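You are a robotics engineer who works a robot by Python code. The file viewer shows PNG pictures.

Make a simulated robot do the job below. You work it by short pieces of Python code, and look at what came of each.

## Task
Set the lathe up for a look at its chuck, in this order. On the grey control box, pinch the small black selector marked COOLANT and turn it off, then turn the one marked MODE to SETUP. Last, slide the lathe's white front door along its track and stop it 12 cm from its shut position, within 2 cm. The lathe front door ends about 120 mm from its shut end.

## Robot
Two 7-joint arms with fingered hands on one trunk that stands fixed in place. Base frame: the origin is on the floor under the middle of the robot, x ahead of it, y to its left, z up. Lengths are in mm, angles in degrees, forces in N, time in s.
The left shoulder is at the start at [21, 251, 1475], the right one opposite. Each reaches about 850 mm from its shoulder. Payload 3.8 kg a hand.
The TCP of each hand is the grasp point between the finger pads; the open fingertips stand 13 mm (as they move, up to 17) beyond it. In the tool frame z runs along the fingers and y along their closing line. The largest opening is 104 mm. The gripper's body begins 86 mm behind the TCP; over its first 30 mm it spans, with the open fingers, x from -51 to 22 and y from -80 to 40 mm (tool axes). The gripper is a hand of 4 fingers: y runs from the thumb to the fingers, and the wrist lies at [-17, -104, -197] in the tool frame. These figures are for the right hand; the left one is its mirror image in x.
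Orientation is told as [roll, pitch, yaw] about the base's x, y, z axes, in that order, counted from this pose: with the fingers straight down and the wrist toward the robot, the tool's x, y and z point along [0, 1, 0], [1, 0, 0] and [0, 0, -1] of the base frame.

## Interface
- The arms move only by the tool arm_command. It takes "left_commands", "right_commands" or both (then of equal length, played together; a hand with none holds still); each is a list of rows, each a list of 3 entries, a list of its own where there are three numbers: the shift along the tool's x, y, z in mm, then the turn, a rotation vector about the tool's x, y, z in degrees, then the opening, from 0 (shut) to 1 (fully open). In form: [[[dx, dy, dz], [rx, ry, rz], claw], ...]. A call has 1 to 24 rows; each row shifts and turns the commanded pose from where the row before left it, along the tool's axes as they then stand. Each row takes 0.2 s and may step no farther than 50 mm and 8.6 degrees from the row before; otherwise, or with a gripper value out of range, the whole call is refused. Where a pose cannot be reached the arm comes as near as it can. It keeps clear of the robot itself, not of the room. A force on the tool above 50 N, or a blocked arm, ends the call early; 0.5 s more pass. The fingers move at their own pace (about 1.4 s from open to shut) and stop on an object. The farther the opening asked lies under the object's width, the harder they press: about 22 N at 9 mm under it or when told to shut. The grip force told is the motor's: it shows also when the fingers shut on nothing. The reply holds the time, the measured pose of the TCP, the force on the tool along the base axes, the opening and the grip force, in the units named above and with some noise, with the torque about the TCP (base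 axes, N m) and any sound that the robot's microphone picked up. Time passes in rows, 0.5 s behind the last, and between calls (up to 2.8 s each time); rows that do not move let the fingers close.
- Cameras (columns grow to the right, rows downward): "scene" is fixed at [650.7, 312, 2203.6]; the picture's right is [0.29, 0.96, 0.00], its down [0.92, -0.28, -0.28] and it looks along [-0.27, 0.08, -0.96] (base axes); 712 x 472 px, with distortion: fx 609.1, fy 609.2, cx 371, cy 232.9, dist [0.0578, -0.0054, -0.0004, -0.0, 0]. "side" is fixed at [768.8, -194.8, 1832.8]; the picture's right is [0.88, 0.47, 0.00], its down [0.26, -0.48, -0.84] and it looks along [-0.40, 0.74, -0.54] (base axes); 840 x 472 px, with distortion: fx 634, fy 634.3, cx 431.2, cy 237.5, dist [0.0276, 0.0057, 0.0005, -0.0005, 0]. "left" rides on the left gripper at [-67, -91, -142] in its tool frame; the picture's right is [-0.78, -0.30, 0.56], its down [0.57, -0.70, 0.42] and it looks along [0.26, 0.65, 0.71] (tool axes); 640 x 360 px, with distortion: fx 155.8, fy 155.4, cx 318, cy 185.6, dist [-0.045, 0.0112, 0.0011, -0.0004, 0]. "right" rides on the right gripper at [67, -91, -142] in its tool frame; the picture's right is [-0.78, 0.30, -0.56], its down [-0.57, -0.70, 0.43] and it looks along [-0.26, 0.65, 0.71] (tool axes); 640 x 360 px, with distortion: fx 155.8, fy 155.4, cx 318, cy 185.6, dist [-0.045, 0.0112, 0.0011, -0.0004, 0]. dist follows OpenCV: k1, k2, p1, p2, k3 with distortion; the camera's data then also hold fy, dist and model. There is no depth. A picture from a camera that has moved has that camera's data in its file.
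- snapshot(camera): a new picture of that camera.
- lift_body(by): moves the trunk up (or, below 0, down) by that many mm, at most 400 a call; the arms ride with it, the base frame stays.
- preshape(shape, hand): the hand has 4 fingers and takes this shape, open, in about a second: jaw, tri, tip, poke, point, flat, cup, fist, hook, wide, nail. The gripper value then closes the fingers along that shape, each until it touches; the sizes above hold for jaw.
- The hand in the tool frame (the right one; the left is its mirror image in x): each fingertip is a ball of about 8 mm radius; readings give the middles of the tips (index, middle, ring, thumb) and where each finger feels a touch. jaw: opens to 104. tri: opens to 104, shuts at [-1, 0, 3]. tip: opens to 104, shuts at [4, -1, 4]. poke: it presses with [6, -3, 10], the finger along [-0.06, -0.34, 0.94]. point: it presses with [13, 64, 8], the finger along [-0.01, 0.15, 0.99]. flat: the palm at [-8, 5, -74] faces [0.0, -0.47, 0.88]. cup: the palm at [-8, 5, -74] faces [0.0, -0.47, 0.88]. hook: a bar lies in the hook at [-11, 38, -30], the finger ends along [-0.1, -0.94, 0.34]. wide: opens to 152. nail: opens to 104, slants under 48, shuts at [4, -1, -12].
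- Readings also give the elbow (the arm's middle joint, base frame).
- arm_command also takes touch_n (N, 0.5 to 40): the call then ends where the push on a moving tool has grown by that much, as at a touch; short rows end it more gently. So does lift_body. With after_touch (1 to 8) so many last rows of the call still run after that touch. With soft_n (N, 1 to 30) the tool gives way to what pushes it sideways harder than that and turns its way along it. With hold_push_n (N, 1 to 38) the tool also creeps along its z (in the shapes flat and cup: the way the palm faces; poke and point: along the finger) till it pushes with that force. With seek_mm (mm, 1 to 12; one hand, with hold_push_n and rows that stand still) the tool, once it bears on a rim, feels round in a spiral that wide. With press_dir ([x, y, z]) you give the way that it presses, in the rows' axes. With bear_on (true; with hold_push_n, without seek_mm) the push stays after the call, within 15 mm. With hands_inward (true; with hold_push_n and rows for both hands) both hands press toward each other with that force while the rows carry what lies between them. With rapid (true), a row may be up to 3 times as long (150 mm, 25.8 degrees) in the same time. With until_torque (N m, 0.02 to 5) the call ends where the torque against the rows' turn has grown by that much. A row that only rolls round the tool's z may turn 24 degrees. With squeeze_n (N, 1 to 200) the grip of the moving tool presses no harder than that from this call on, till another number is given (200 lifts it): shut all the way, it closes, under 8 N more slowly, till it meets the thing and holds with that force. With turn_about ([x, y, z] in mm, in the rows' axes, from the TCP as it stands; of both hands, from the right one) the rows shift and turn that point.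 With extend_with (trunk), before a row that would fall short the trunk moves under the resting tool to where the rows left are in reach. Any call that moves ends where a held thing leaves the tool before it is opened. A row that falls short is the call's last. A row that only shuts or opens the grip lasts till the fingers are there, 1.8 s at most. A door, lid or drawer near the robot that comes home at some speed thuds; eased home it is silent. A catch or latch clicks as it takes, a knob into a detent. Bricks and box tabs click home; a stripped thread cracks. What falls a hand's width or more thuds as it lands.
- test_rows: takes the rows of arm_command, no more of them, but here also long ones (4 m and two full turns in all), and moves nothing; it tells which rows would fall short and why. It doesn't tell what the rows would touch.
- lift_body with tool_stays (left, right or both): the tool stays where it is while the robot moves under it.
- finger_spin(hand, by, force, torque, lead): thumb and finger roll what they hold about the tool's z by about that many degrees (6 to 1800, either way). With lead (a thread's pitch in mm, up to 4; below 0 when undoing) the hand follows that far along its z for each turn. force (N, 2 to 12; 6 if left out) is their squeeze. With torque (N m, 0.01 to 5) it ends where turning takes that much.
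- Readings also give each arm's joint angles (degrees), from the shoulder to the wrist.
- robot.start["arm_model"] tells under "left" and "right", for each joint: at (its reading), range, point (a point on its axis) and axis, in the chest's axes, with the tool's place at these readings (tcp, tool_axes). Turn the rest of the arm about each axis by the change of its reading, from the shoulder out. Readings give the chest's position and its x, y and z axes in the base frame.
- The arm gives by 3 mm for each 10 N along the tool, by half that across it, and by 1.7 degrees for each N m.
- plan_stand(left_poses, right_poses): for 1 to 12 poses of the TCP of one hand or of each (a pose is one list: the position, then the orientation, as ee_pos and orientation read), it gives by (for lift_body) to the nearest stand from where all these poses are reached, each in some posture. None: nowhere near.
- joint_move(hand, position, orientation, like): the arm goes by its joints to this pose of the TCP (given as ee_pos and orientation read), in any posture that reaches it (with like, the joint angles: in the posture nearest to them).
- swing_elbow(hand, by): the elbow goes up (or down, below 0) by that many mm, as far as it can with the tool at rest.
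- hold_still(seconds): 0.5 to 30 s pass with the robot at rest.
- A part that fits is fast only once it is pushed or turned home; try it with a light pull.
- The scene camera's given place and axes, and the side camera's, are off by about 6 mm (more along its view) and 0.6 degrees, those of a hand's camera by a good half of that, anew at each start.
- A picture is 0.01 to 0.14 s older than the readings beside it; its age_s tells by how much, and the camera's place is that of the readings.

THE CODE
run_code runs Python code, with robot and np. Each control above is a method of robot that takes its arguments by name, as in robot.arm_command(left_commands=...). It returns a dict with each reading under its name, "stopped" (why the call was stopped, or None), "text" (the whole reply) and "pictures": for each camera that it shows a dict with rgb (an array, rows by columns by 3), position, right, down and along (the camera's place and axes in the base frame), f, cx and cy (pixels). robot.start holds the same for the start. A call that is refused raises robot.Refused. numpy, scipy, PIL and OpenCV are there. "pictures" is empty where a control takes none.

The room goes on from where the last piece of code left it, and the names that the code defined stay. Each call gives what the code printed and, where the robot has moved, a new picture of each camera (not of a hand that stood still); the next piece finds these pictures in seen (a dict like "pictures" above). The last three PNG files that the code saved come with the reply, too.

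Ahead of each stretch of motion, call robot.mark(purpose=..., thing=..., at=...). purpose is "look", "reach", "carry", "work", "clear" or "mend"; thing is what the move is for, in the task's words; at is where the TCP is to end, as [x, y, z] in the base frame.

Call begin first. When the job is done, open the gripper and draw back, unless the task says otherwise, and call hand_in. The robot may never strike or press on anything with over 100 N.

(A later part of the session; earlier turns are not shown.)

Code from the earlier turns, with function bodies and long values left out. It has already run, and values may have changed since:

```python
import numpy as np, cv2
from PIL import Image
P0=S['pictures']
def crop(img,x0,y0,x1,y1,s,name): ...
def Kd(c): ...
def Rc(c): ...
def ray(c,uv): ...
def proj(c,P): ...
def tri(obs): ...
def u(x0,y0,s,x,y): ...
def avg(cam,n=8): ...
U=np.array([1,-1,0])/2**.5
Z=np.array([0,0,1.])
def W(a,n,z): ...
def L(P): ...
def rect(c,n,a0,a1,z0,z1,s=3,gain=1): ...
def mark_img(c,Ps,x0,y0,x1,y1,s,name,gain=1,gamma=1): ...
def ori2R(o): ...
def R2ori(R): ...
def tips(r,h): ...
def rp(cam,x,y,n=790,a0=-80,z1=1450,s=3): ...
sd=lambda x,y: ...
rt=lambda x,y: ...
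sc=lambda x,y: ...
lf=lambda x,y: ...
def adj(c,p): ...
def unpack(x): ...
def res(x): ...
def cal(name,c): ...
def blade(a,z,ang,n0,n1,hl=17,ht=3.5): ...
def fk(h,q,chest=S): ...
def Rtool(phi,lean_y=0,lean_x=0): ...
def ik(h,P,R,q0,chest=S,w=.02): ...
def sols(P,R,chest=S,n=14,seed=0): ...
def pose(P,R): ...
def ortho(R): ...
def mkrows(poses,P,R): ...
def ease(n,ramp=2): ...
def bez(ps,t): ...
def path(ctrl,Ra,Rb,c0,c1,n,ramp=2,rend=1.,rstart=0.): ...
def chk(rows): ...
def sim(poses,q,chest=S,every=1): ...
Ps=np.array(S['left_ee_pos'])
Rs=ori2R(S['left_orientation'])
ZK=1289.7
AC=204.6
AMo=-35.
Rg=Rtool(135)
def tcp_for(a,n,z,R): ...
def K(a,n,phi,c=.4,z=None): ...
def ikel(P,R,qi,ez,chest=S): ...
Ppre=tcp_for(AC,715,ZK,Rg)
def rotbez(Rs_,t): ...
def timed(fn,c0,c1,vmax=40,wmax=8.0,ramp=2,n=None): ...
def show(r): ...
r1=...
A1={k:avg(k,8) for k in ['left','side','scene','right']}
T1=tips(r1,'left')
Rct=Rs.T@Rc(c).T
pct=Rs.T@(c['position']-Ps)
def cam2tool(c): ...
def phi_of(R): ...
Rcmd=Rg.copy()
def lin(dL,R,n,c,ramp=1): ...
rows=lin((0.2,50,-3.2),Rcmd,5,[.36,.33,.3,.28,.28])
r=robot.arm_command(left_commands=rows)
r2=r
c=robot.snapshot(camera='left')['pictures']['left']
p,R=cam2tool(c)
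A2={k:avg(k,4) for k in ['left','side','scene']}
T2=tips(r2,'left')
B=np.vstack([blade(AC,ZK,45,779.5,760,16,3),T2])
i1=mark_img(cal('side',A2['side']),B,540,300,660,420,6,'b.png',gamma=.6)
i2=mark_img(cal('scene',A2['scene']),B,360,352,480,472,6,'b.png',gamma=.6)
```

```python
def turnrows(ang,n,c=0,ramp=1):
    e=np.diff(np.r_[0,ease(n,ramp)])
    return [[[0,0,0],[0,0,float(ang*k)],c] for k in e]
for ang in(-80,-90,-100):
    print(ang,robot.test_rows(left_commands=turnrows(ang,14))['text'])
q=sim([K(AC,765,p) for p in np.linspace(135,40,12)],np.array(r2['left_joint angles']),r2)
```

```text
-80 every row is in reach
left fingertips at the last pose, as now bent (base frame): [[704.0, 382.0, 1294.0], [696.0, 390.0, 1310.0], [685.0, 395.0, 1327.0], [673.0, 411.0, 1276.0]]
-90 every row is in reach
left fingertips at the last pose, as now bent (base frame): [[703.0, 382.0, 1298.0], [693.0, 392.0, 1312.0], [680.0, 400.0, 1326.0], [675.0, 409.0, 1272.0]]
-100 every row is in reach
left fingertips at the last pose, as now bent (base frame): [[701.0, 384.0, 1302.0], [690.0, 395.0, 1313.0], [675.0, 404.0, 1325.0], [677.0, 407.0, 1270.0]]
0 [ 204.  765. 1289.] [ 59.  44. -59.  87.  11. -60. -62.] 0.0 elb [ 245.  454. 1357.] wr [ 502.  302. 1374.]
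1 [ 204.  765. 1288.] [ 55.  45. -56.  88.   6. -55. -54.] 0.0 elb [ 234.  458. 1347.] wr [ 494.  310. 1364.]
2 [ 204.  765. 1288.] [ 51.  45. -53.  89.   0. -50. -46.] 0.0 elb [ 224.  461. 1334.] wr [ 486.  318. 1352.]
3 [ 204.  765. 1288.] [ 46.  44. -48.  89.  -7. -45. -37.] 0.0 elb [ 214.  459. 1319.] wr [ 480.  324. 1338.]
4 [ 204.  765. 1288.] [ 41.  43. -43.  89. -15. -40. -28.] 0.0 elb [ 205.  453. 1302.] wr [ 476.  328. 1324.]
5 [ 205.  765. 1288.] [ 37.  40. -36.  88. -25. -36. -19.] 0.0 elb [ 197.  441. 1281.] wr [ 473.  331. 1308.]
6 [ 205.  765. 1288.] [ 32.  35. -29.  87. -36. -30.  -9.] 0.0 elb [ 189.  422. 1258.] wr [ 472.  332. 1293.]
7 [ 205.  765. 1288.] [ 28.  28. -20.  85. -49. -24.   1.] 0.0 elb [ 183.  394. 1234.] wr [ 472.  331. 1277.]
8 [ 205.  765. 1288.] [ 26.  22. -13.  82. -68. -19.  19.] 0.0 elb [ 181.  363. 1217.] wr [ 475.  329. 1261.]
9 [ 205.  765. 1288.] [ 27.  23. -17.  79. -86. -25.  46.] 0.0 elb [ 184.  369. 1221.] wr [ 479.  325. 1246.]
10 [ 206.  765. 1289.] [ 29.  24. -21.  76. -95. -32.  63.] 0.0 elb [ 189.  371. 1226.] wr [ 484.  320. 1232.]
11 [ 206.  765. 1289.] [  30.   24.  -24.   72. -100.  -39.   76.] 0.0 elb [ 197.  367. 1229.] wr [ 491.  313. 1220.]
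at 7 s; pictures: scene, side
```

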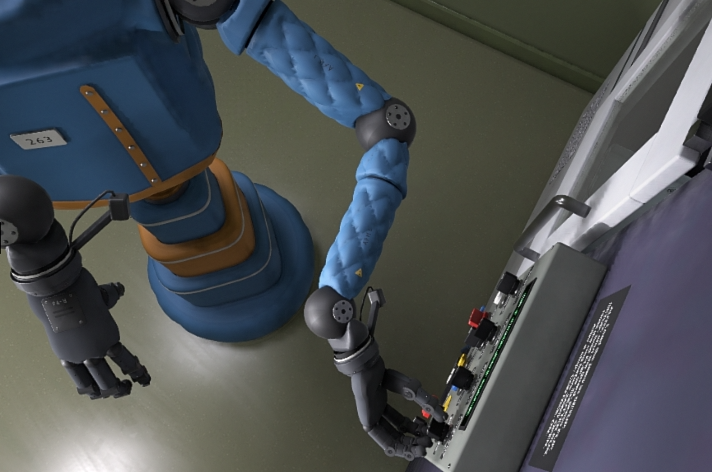

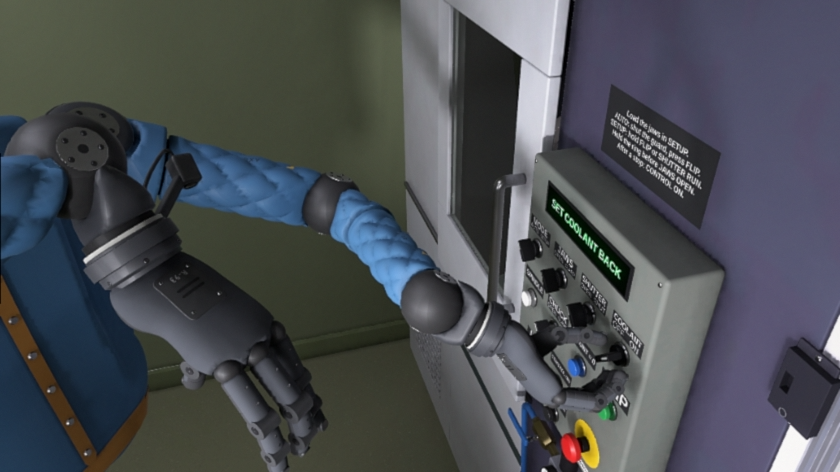

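```python
r=robot.arm_command(left_commands=[[[0,0,1.2],[0,0,0],.15],[[0,0,0],[0,0,0],0],[[0,0,0],[0,0,0],0]]);show(r);r3=r
c=robot.snapshot(camera='left')['pictures']['left'];p,R=cam2tool(c);print(L(p),phi_of(R))
def views(r,a,ang,sbox,cbox):
    A={k:avg(k,3) for k in ['left','side','scene']}
    B=np.vstack([blade(a,ZK,ang,779.5,760,16,3),tips(r,'left')])
    i1=mark_img(cal('side',A['side']),B,*sbox,6,'b.png',gamma=.6)
    i2=mark_img(cal('scene',A['scene']),B,*cbox,6,'b.png',gamma=.6)
    Image.fromarray(np.hstack([i1,i2])).save('b.png')
    mark_img(cal('left',A['left']),B,260,160,400,290,6,'c.png',gamma=.6);return A
A3=views(r,AC,45,(540,300,660,420),(360,352,480,472))
```

```text
stopped None t 8.3
L [ 204.2  765.4 1290.6] phi 135.1 z [-0.  1.  0.] F [-0.5 -0.2  0.9] T [ 0.01 -0.04 -0.01] w 4.3 g 21.7
time: 8.3
left_ee_pos: [685.6, 396.8, 1290.6]
left_orientation: [90.1, 45.1, -44.8]
left_ft_force: [-0.5, 0.2, 0.9]
left_mean force: [0.51, 0.12, -0.07]
left_wrist_torque: [-0.02, -0.04, -0.01]
left_width: 4.3
left_gripper_force: 21.7
left_shape: jaw
left_fingertips: [[-8.3, 9.5, 3.8], [10.9, 10.6, 4.0], [29.2, 3.7, 1.1], [-0.5, -10.1, 2.3]]
left_touch: [[-8.3, 5.1, 4.6], [10.5, 4.9, 4.0], -, [0.4, -4.1, 2.6]]
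left_joint angles: [58.8, 43.6, -59.5, 87.5, 10.6, -60.8, -62.3]
left_elbow: [243.1, 453.2, 1360.0]
left joints allow a turn about the tool's z of: [110.0, -70.0]
trunk travel left (down, up): [-625.0, 131.0]
chest position: [6.7, 0.9, 1475.0]
chest axes: [[1.0, 0.0, -0.0068], [-0.0001, 1.0, -0.0012], [0.0068, 0.0012, 1.0]]
[ 204.3   764.29 1289.16] 135.12183689057505
at 8 s; pictures: scene, left, side, b.png, c.png
```

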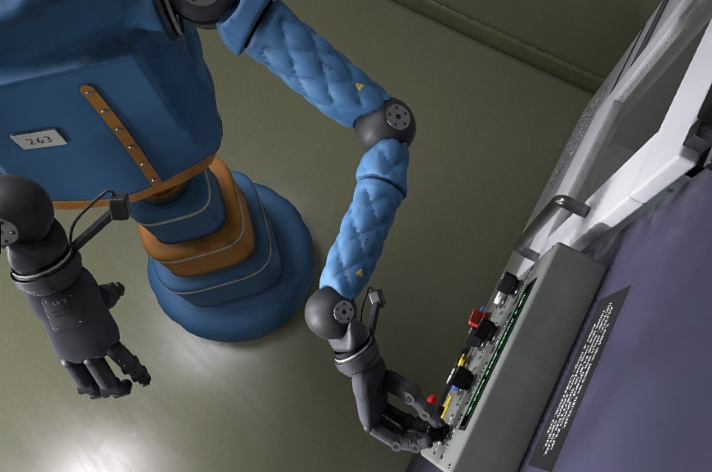

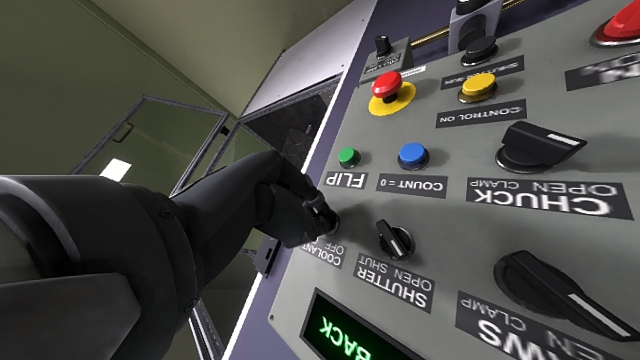

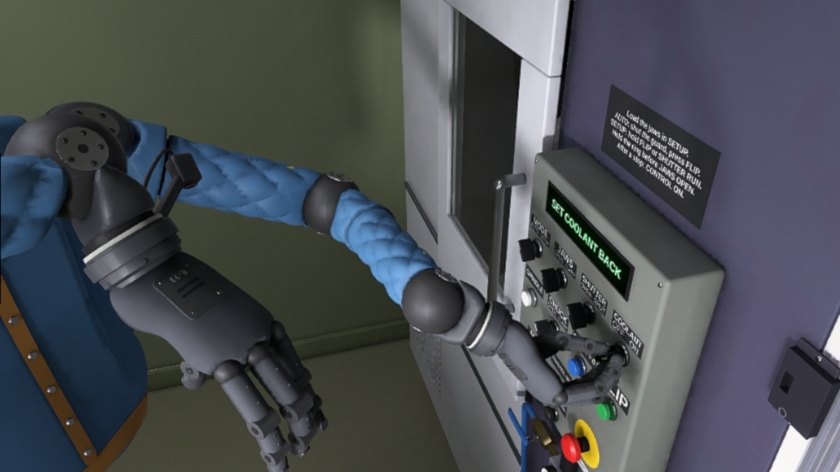

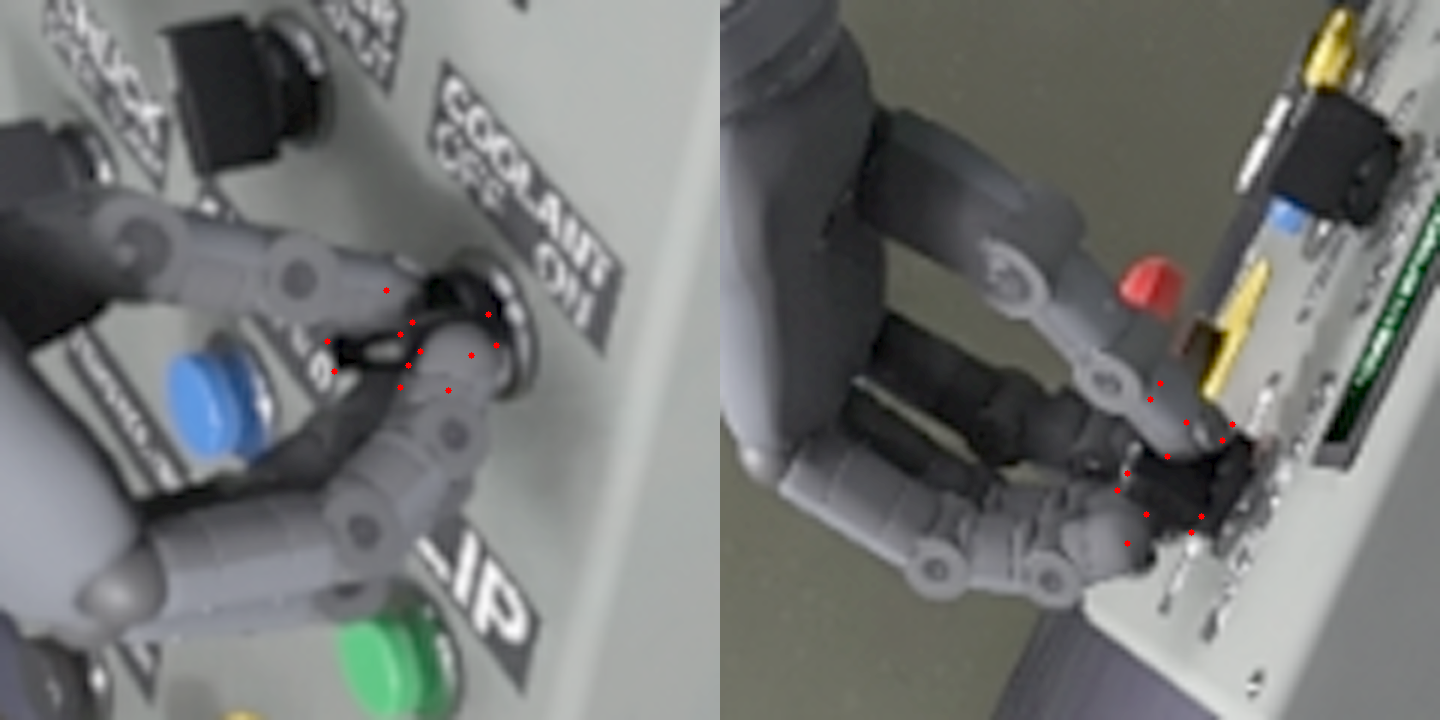

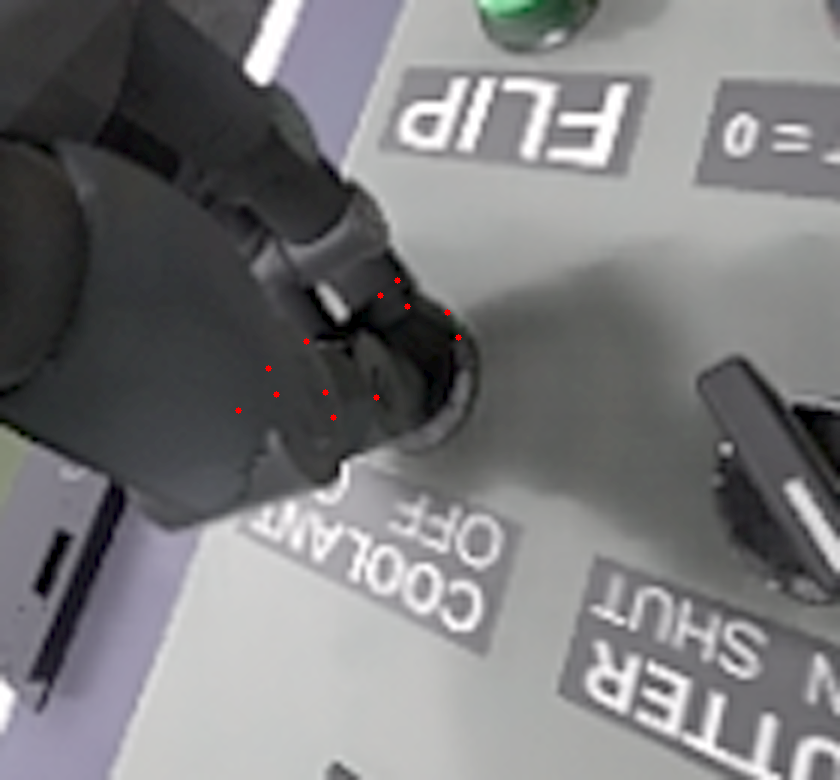

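```python
robot.mark(purpose='work',thing='COOLANT selector',at=[float(x) for x in W(204,765.5,1289.3)])
r=robot.arm_command(left_commands=turnrows(-90,14),until_torque=0.6);show(r);r4=r
c=robot.snapshot(camera='left')['pictures']['left'];p,R=cam2tool(c);print(L(p),phi_of(R))
A4=views(r,AC,-45,(540,300,660,420),(360,352,480,472))
```

```text
stopped None t 11.5
L [ 203.8  764.5 1290.2] phi 45.0 z [0.   1.   0.01] F [-0.  -0.1  0. ] T [ 0.01 -0.01 -0.03] w 3.1 g 21.4
time: 11.5
left_ee_pos: [684.7, 396.5, 1290.2]
left_orientation: [90.4, -45.0, -45.4]
left_ft_force: [-0.1, -0.1, 0.0]
left_wrist_torque: [0.0, -0.01, -0.03]
left_width: 3.1
left_gripper_force: 21.4
left_shape: jaw
left_fingertips: [[-6.9, 8.8, 4.1], [10.9, 10.6, 4.0], [29.2, 3.7, 1.1], [-0.5, -10.1, 2.3]]
left_touch: [[-7.1, 3.9, 4.3], [12.3, 4.6, 3.9], -, [-0.6, -4.6, 2.2]]
left_joint angles: [27.9, 21.9, -18.8, 75.4, -100.8, -32.7, 69.0]
left_elbow: [188.5, 360.3, 1220.8]
left joints allow a turn about the tool's z of: [10.0, -80.0]
trunk travel left (down, up): [-625.0, 131.0]
chest position: [6.0, 0.3, 1474.6]
chest axes: [[1.0, 0.0001, -0.0068], [-0.0001, 1.0, -0.0006], [0.0068, 0.0006, 1.0]]
heard: click
[ 205.61  765.42 1289.71] 44.95620123086958
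at 11 s; pictures: scene, left, side, b.png, c.png
```

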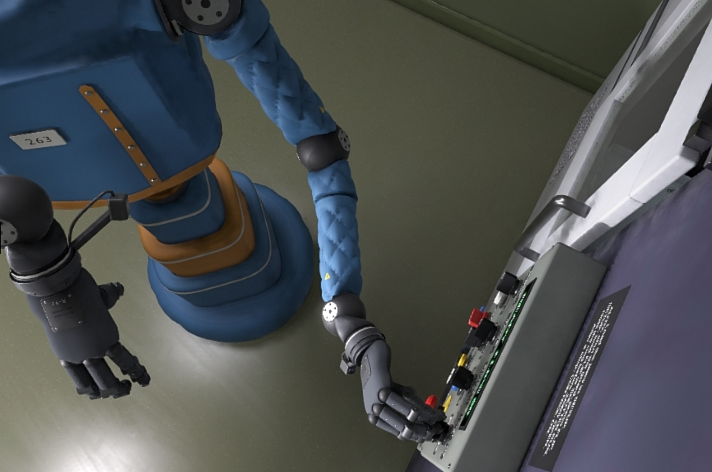

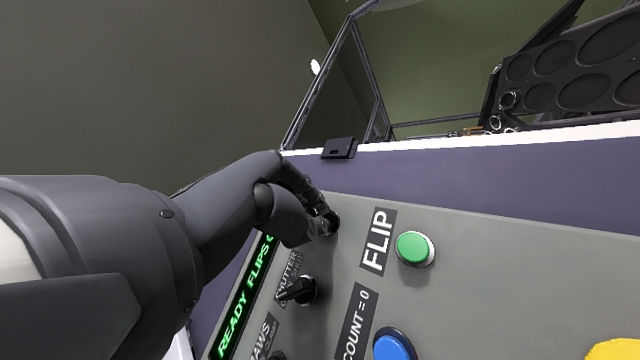

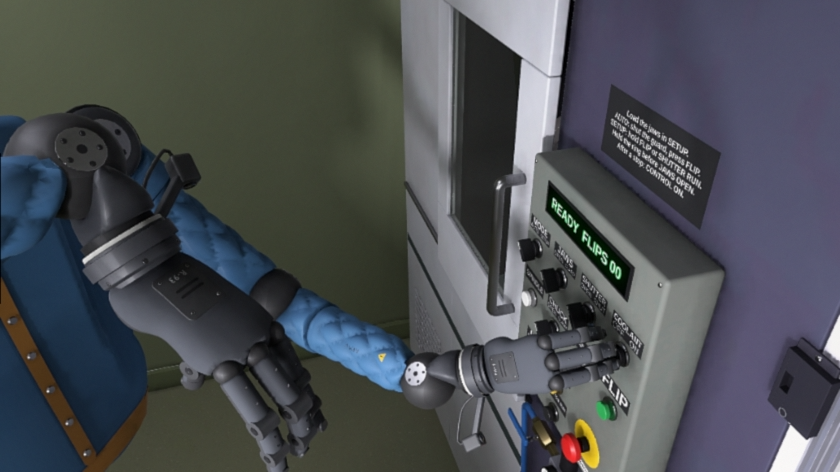

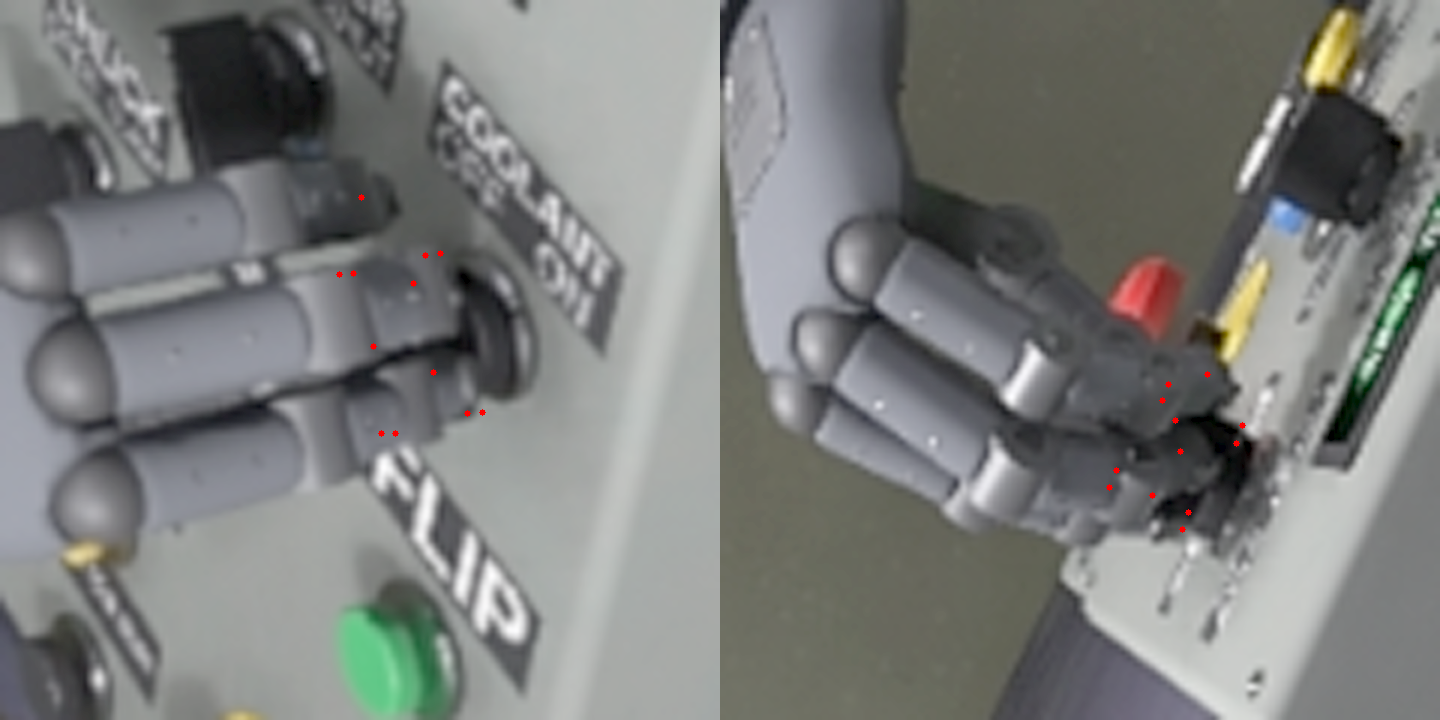

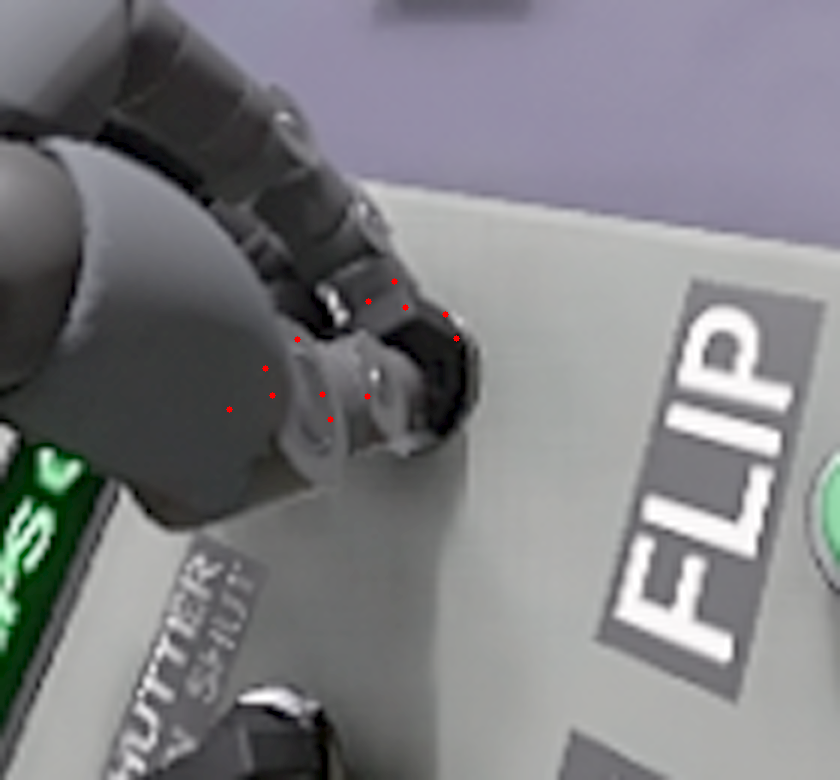

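```python
Rc45=Rtool(45);Pc=W(204.4,765.2,1289.7)
Pm=W(-35.3,735,1289.5)
def poly(ctrl,Rm): return lambda t:(bez(ctrl,t),rotbez(Rm,t))
op=[(Pc,Rc45,.3)]
out1=[(W(204.4,757,1289.7),Rc45,.3),(W(204.4,742,1289.7),Rc45,.3)]
ctrl=[W(204.4,742,1289.7),W(204.4,700,1289.7),W(85,712,1289.6),W(-35.3,695,1289.5),Pm]
# even arc-length steps, slowing at the end
ts=np.linspace(0,1,301);pp=np.array([bez(ctrl,t) for t in ts]);s=np.r_[0,np.cumsum(np.linalg.norm(np.diff(pp,axis=0),axis=1))]
v=np.array([20,28,36,40,40,40,34,26,18,10.]);e=np.cumsum(v)/v.sum()
gl=[(bez(ctrl,np.interp(k*s[-1],s,ts)),Rc45,.3) for k in e]
print([L(g[0]).round() for g in gl])
rest2=[K(AMo,765,45),K(AMo,765,75),K(AMo,765,105),K(AMo,765,138),K(AMo,720,135),K(-180,720,90,z=1230),K(-180,790,90,z=1230),K(-300,790,90,z=1230),K(-300,700,90,z=1230)]
t2=robot.test_rows(left_commands=mkrows(out1+gl+rest2,Pc,Rc45))['text'];print(t2)
if t2.startswith('every'):
    robot.mark(purpose='clear',thing='COOLANT selector',at=[float(x) for x in out1[-1][0]])
    r=robot.arm_command(left_commands=mkrows(op,Pc,Rc45));print(r['stopped'],r['left_width'],r.get('heard'))
    if r['stopped'] is None and r['left_width']>20:
        robot.mark(purpose='reach',thing='MODE selector',at=[float(x) for x in W(-35.3,765.5,1289.5)])
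        r=robot.arm_command(left_commands=mkrows(out1+gl,Pc,Rc45));show(r);r5=r
        A5={k:avg(k,4) for k in ['left','side','scene']}
        Image.fromarray(rect(cal('left',A5['left']),790,-250,270,1040,1450,s=2,gain=1.1)).save('a.png')
        crop(A5['side']['rgb'],470,140,730,472,3,'b.png')
```

```text
[array([ 196.,  727., 1290.]), array([ 173.,  717., 1290.]), array([ 141.,  712., 1290.]), array([ 105.,  709., 1290.]), array([  69.,  708., 1290.]), array([  33.,  709., 1290.]), array([   3.,  712., 1290.]), array([ -20.,  717., 1290.]), array([ -33.,  727., 1290.]), array([ -35.,  735., 1290.])]
every row is in reach
left fingertips at the last pose, as now bent (base frame): [[292.0, 703.0, 1220.0], [293.0, 703.0, 1238.0], [286.0, 704.0, 1257.0], [277.0, 715.0, 1227.0]]
None 30.8 None
stopped None t 15.6
L [ -36.   733.9 1289. ] phi 45.2 z [0. 1. 0.] F [-1.4 -0.1  0.4] T [0.01 0.03 0.  ] w 31.0 g 0.1
time: 15.6
left_ee_pos: [493.5, 544.4, 1289.0]
left_orientation: [90.3, -44.8, -45.4]
left_ft_force: [-1.1, 0.9, 0.4]
left_wrist_torque: [0.03, 0.01, 0.0]
left_width: 31.0
left_gripper_force: 0.1
left_shape: jaw
left_fingertips: [[-8.7, 23.9, 4.2], [11.9, 22.9, 3.2], [32.0, 23.7, 0.5], [-0.3, -24.1, 2.2]]
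left_joint angles: [-14.1, 44.4, 5.9, 105.0, -95.7, -33.3, 83.1]
left_elbow: [-7.9, 477.4, 1247.7]
left joints allow a turn about the tool's z of: [200.0, -360.0]
trunk travel left (down, up): [-625.0, 131.0]
chest position: [5.8, 2.8, 1474.7]
chest axes: [[1.0, 0.0, -0.0061], [0.0, 1.0, -0.0015], [0.0061, 0.0015, 1.0]]
at 16 s; pictures: scene, left, side, a.png, b.png
```

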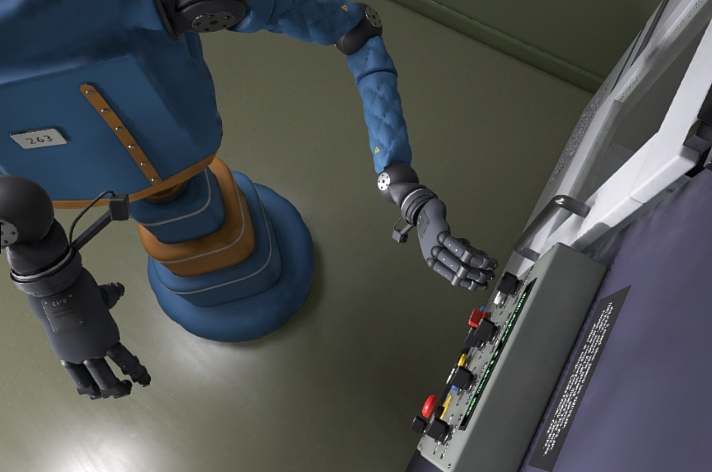

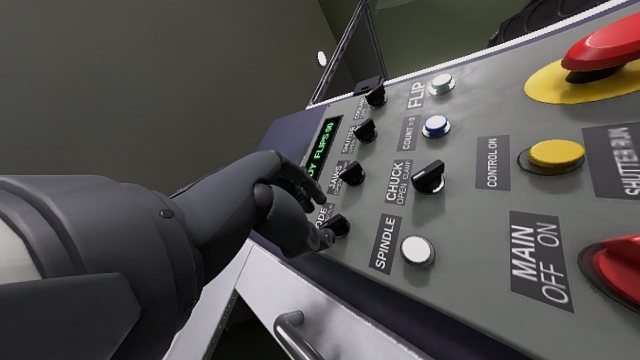

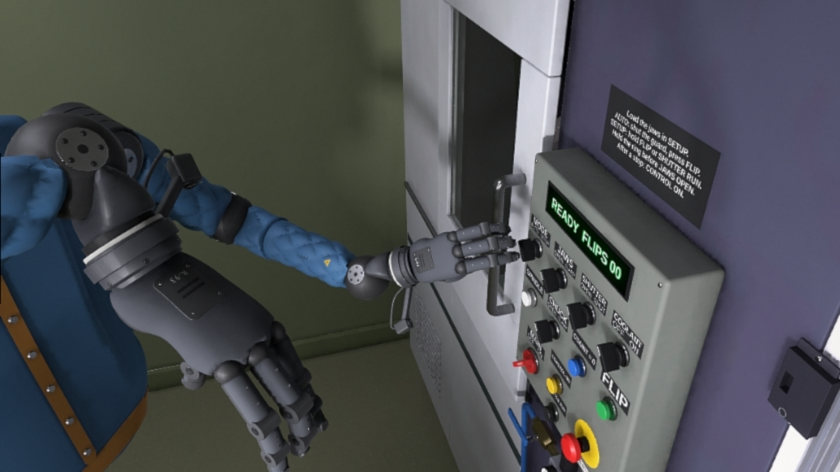

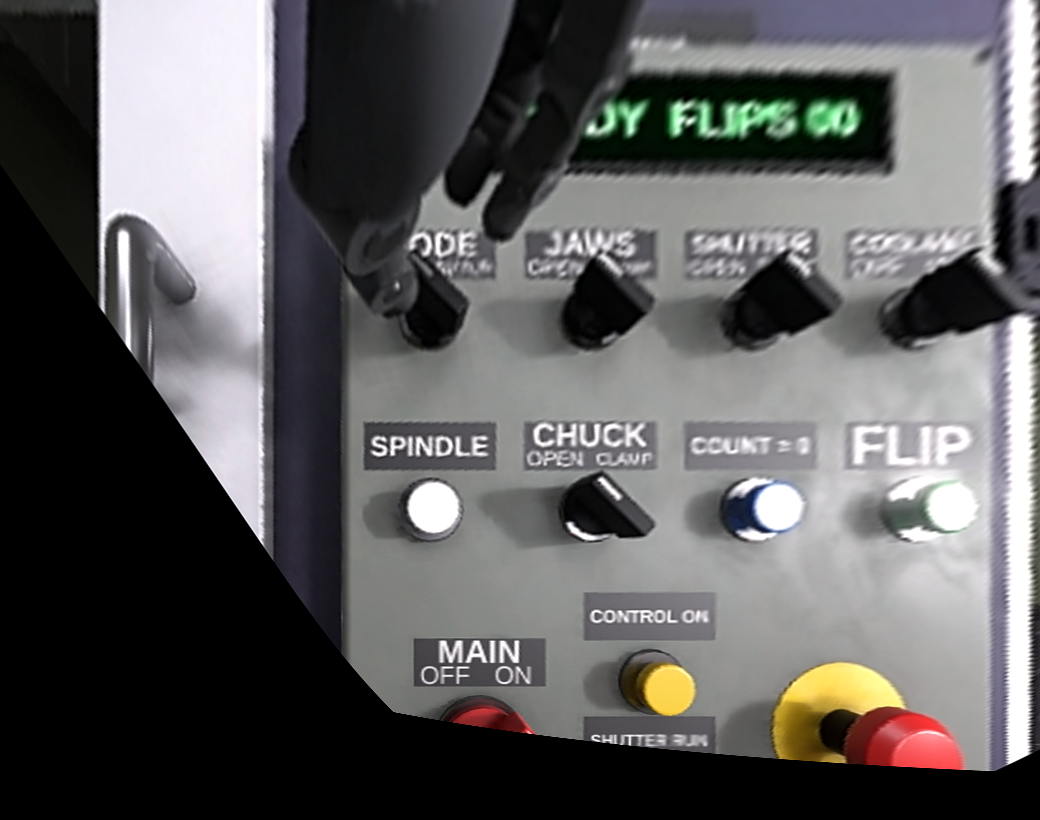

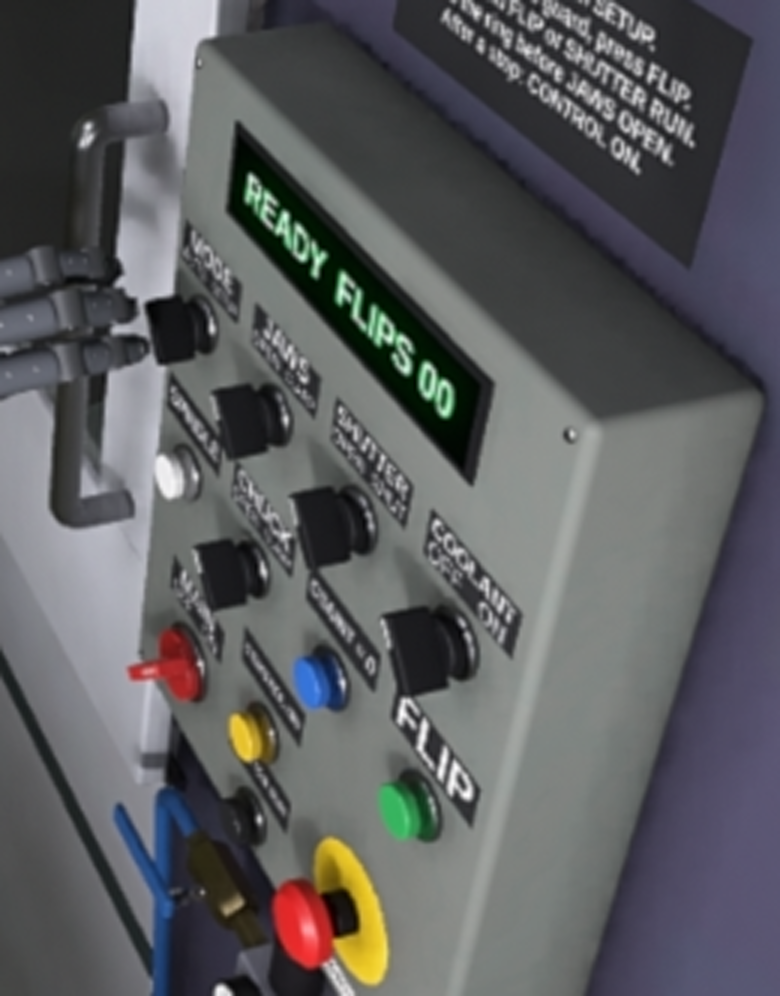

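```python
rows=lin((0.2,31,0.3),Rc45,4,[.3,.3,.28,.24])+[[[0,0,0],[0,0,0],0],[[0,0,0],[0,0,0],0],[[0,0,0],[0,0,0],0]]
r=robot.arm_command(left_commands=rows);show(r);r6=r
c=robot.snapshot(camera='left')['pictures']['left'];p,R=cam2tool(c);print(L(p),phi_of(R))
A6=views(r,AMo,-45,(460,190,580,310),(440,230,560,350))
print(robot.test_rows(left_commands=turnrows(92,14))['text'])
```

```text
stopped None t 18.7
L [ -35.1  764.2 1287.8] phi 45.1 z [0.01 1.   0.  ] F [1.3 1.  0.4] T [ 0.02 -0.01 -0.02] w 5.5 g 21.6
time: 18.7
left_ee_pos: [515.5, 565.2, 1287.8]
left_orientation: [90.3, -44.9, -45.6]
left_ft_force: [1.6, -0.2, 0.4]
left_mean force: [0.77, -0.92, 0.16]
left_wrist_torque: [0.01, -0.02, -0.02]
left_width: 5.5
left_gripper_force: 21.6
left_shape: jaw
left_fingertips: [[-7.9, 9.7, 4.0], [11.2, 11.0, 3.1], [30.1, 5.3, -0.4], [0.1, -9.0, 2.2]]
left_touch: [[-7.3, 5.7, 3.6], [11.1, 6.7, 3.7], -, [0.6, -3.1, 1.4]]
left_joint angles: [-9.0, 46.7, 3.3, 98.6, -97.9, -33.0, 88.2]
left_elbow: [14.0, 487.5, 1253.5]
left joints allow a turn about the tool's z of: [200.0, -360.0]
trunk travel left (down, up): [-625.0, 131.0]
chest position: [5.9, 2.9, 1474.7]
chest axes: [[1.0, 0.0, -0.0062], [0.0, 1.0, -0.0015], [0.0062, 0.0015, 1.0]]
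[ -35.29  766.46 1288.84] 44.95725863550532
every row is in reach
left fingertips at the last pose, as now bent (base frame): [[520.0, 568.0, 1276.0], [530.0, 557.0, 1288.0], [535.0, 548.0, 1306.0], [514.0, 572.0, 1295.0]]
at 19 s; pictures: scene, left, side, b.png, c.png
```

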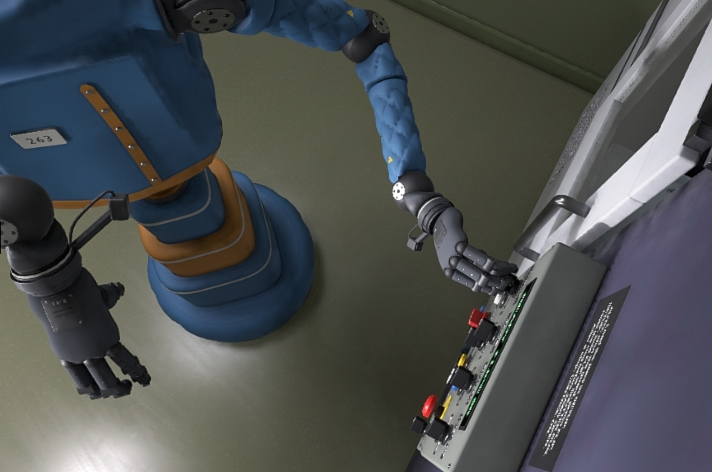

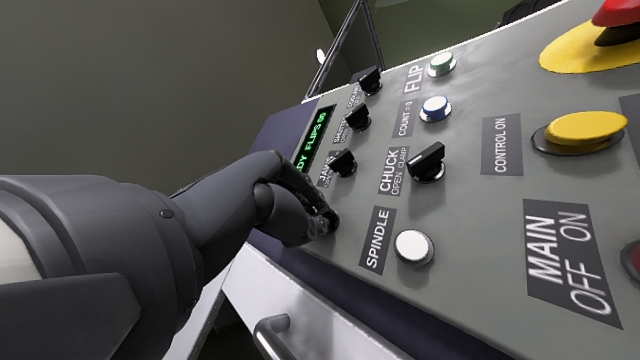

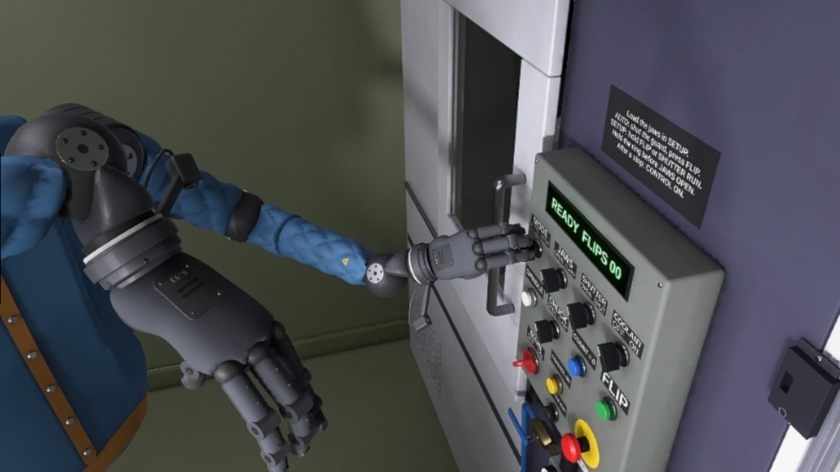

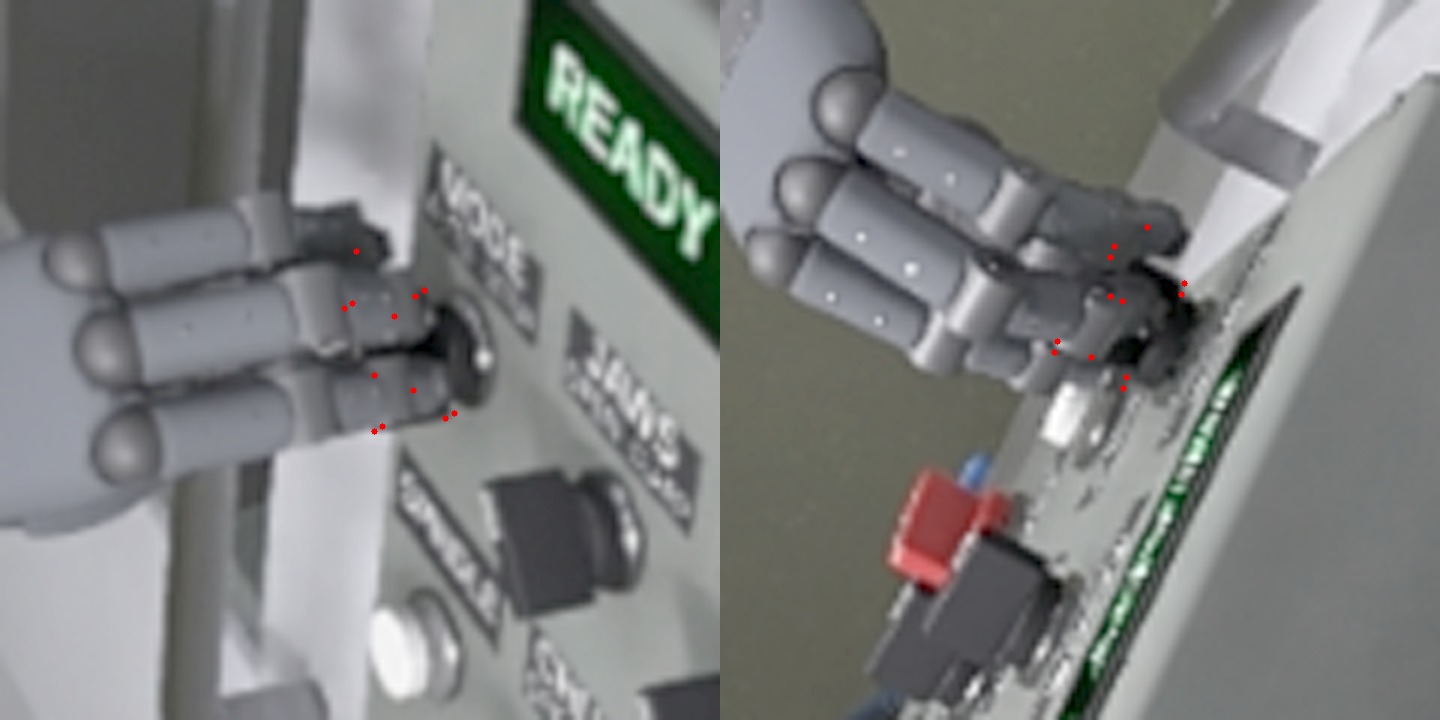

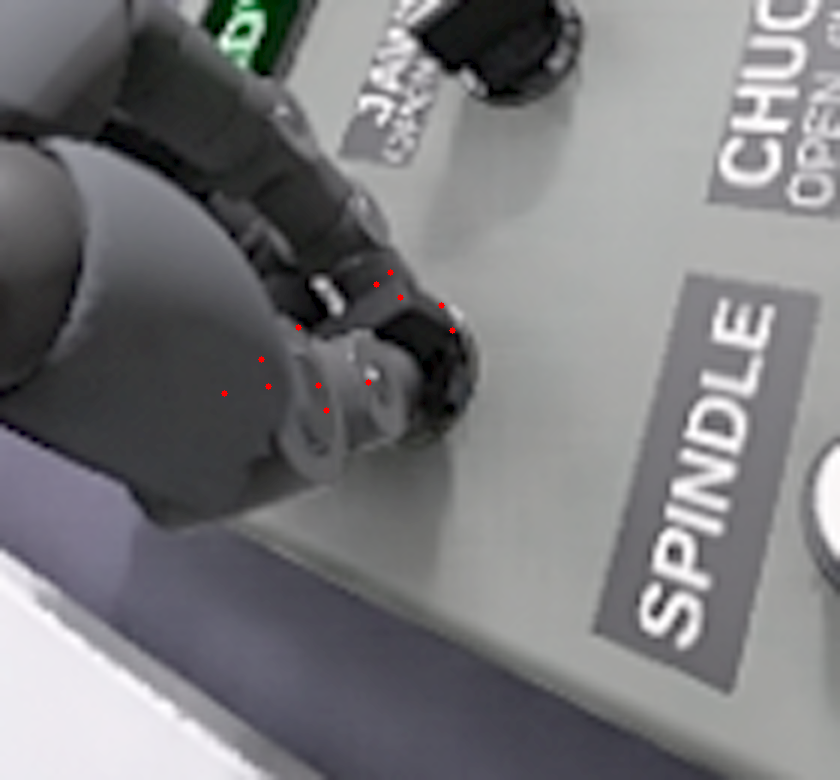

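```python
robot.mark(purpose='work',thing='MODE selector',at=[float(x) for x in W(-35.2,765.5,1289.3)])
r=robot.arm_command(left_commands=turnrows(90,14),until_torque=0.6);show(r);r7=r
c=robot.snapshot(camera='left')['pictures']['left'];p,R=cam2tool(c);print(L(p),phi_of(R))
A7=views(r,AMo,45,(460,190,580,310),(440,230,560,350))
Image.fromarray(rect(cal('left',A7['left']),828,-500,100,900,1500,s=2,gain=1.0)).save('a.png')
```

```text
stopped None t 21.8
L [ -35.4  765.5 1289.3] phi 134.9 z [ 0.  1. -0.] F [-2.3 -1.2  1.1] T [-0.02 -0.04 -0.02] w 5.4 g 22.4
time: 21.8
left_ee_pos: [516.3, 566.3, 1289.3]
left_orientation: [89.9, 44.9, -45.3]
left_ft_force: [-2.5, 0.8, 1.1]
left_wrist_torque: [-0.04, -0.01, -0.02]
left_width: 5.4
left_gripper_force: 22.4
left_shape: jaw
left_fingertips: [[-8.5, 9.2, 3.7], [11.4, 10.3, 3.2], [30.1, 5.3, -0.4], [0.3, -9.5, 1.0]]
left_touch: [[-8.1, 5.2, 4.7], [11.6, 5.3, 3.0], -, [0.2, -4.3, 2.2]]
left_joint angles: [6.1, 83.6, -19.2, 113.3, 15.4, -43.1, -51.9]
left_elbow: [54.3, 571.4, 1434.5]
left joints allow a turn about the tool's z of: [140.0, -10.0]
trunk travel left (down, up): [-625.0, 131.0]
chest position: [4.2, 3.0, 1475.4]
chest axes: [[1.0, 0.0, -0.0057], [-0.0001, 1.0, -0.0017], [0.0057, 0.0017, 1.0]]
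heard: click
[ -36.66  765.47 1287.16] 134.81782378950402
at 22 s; pictures: scene, left, side, b.png, c.png, a.png
```

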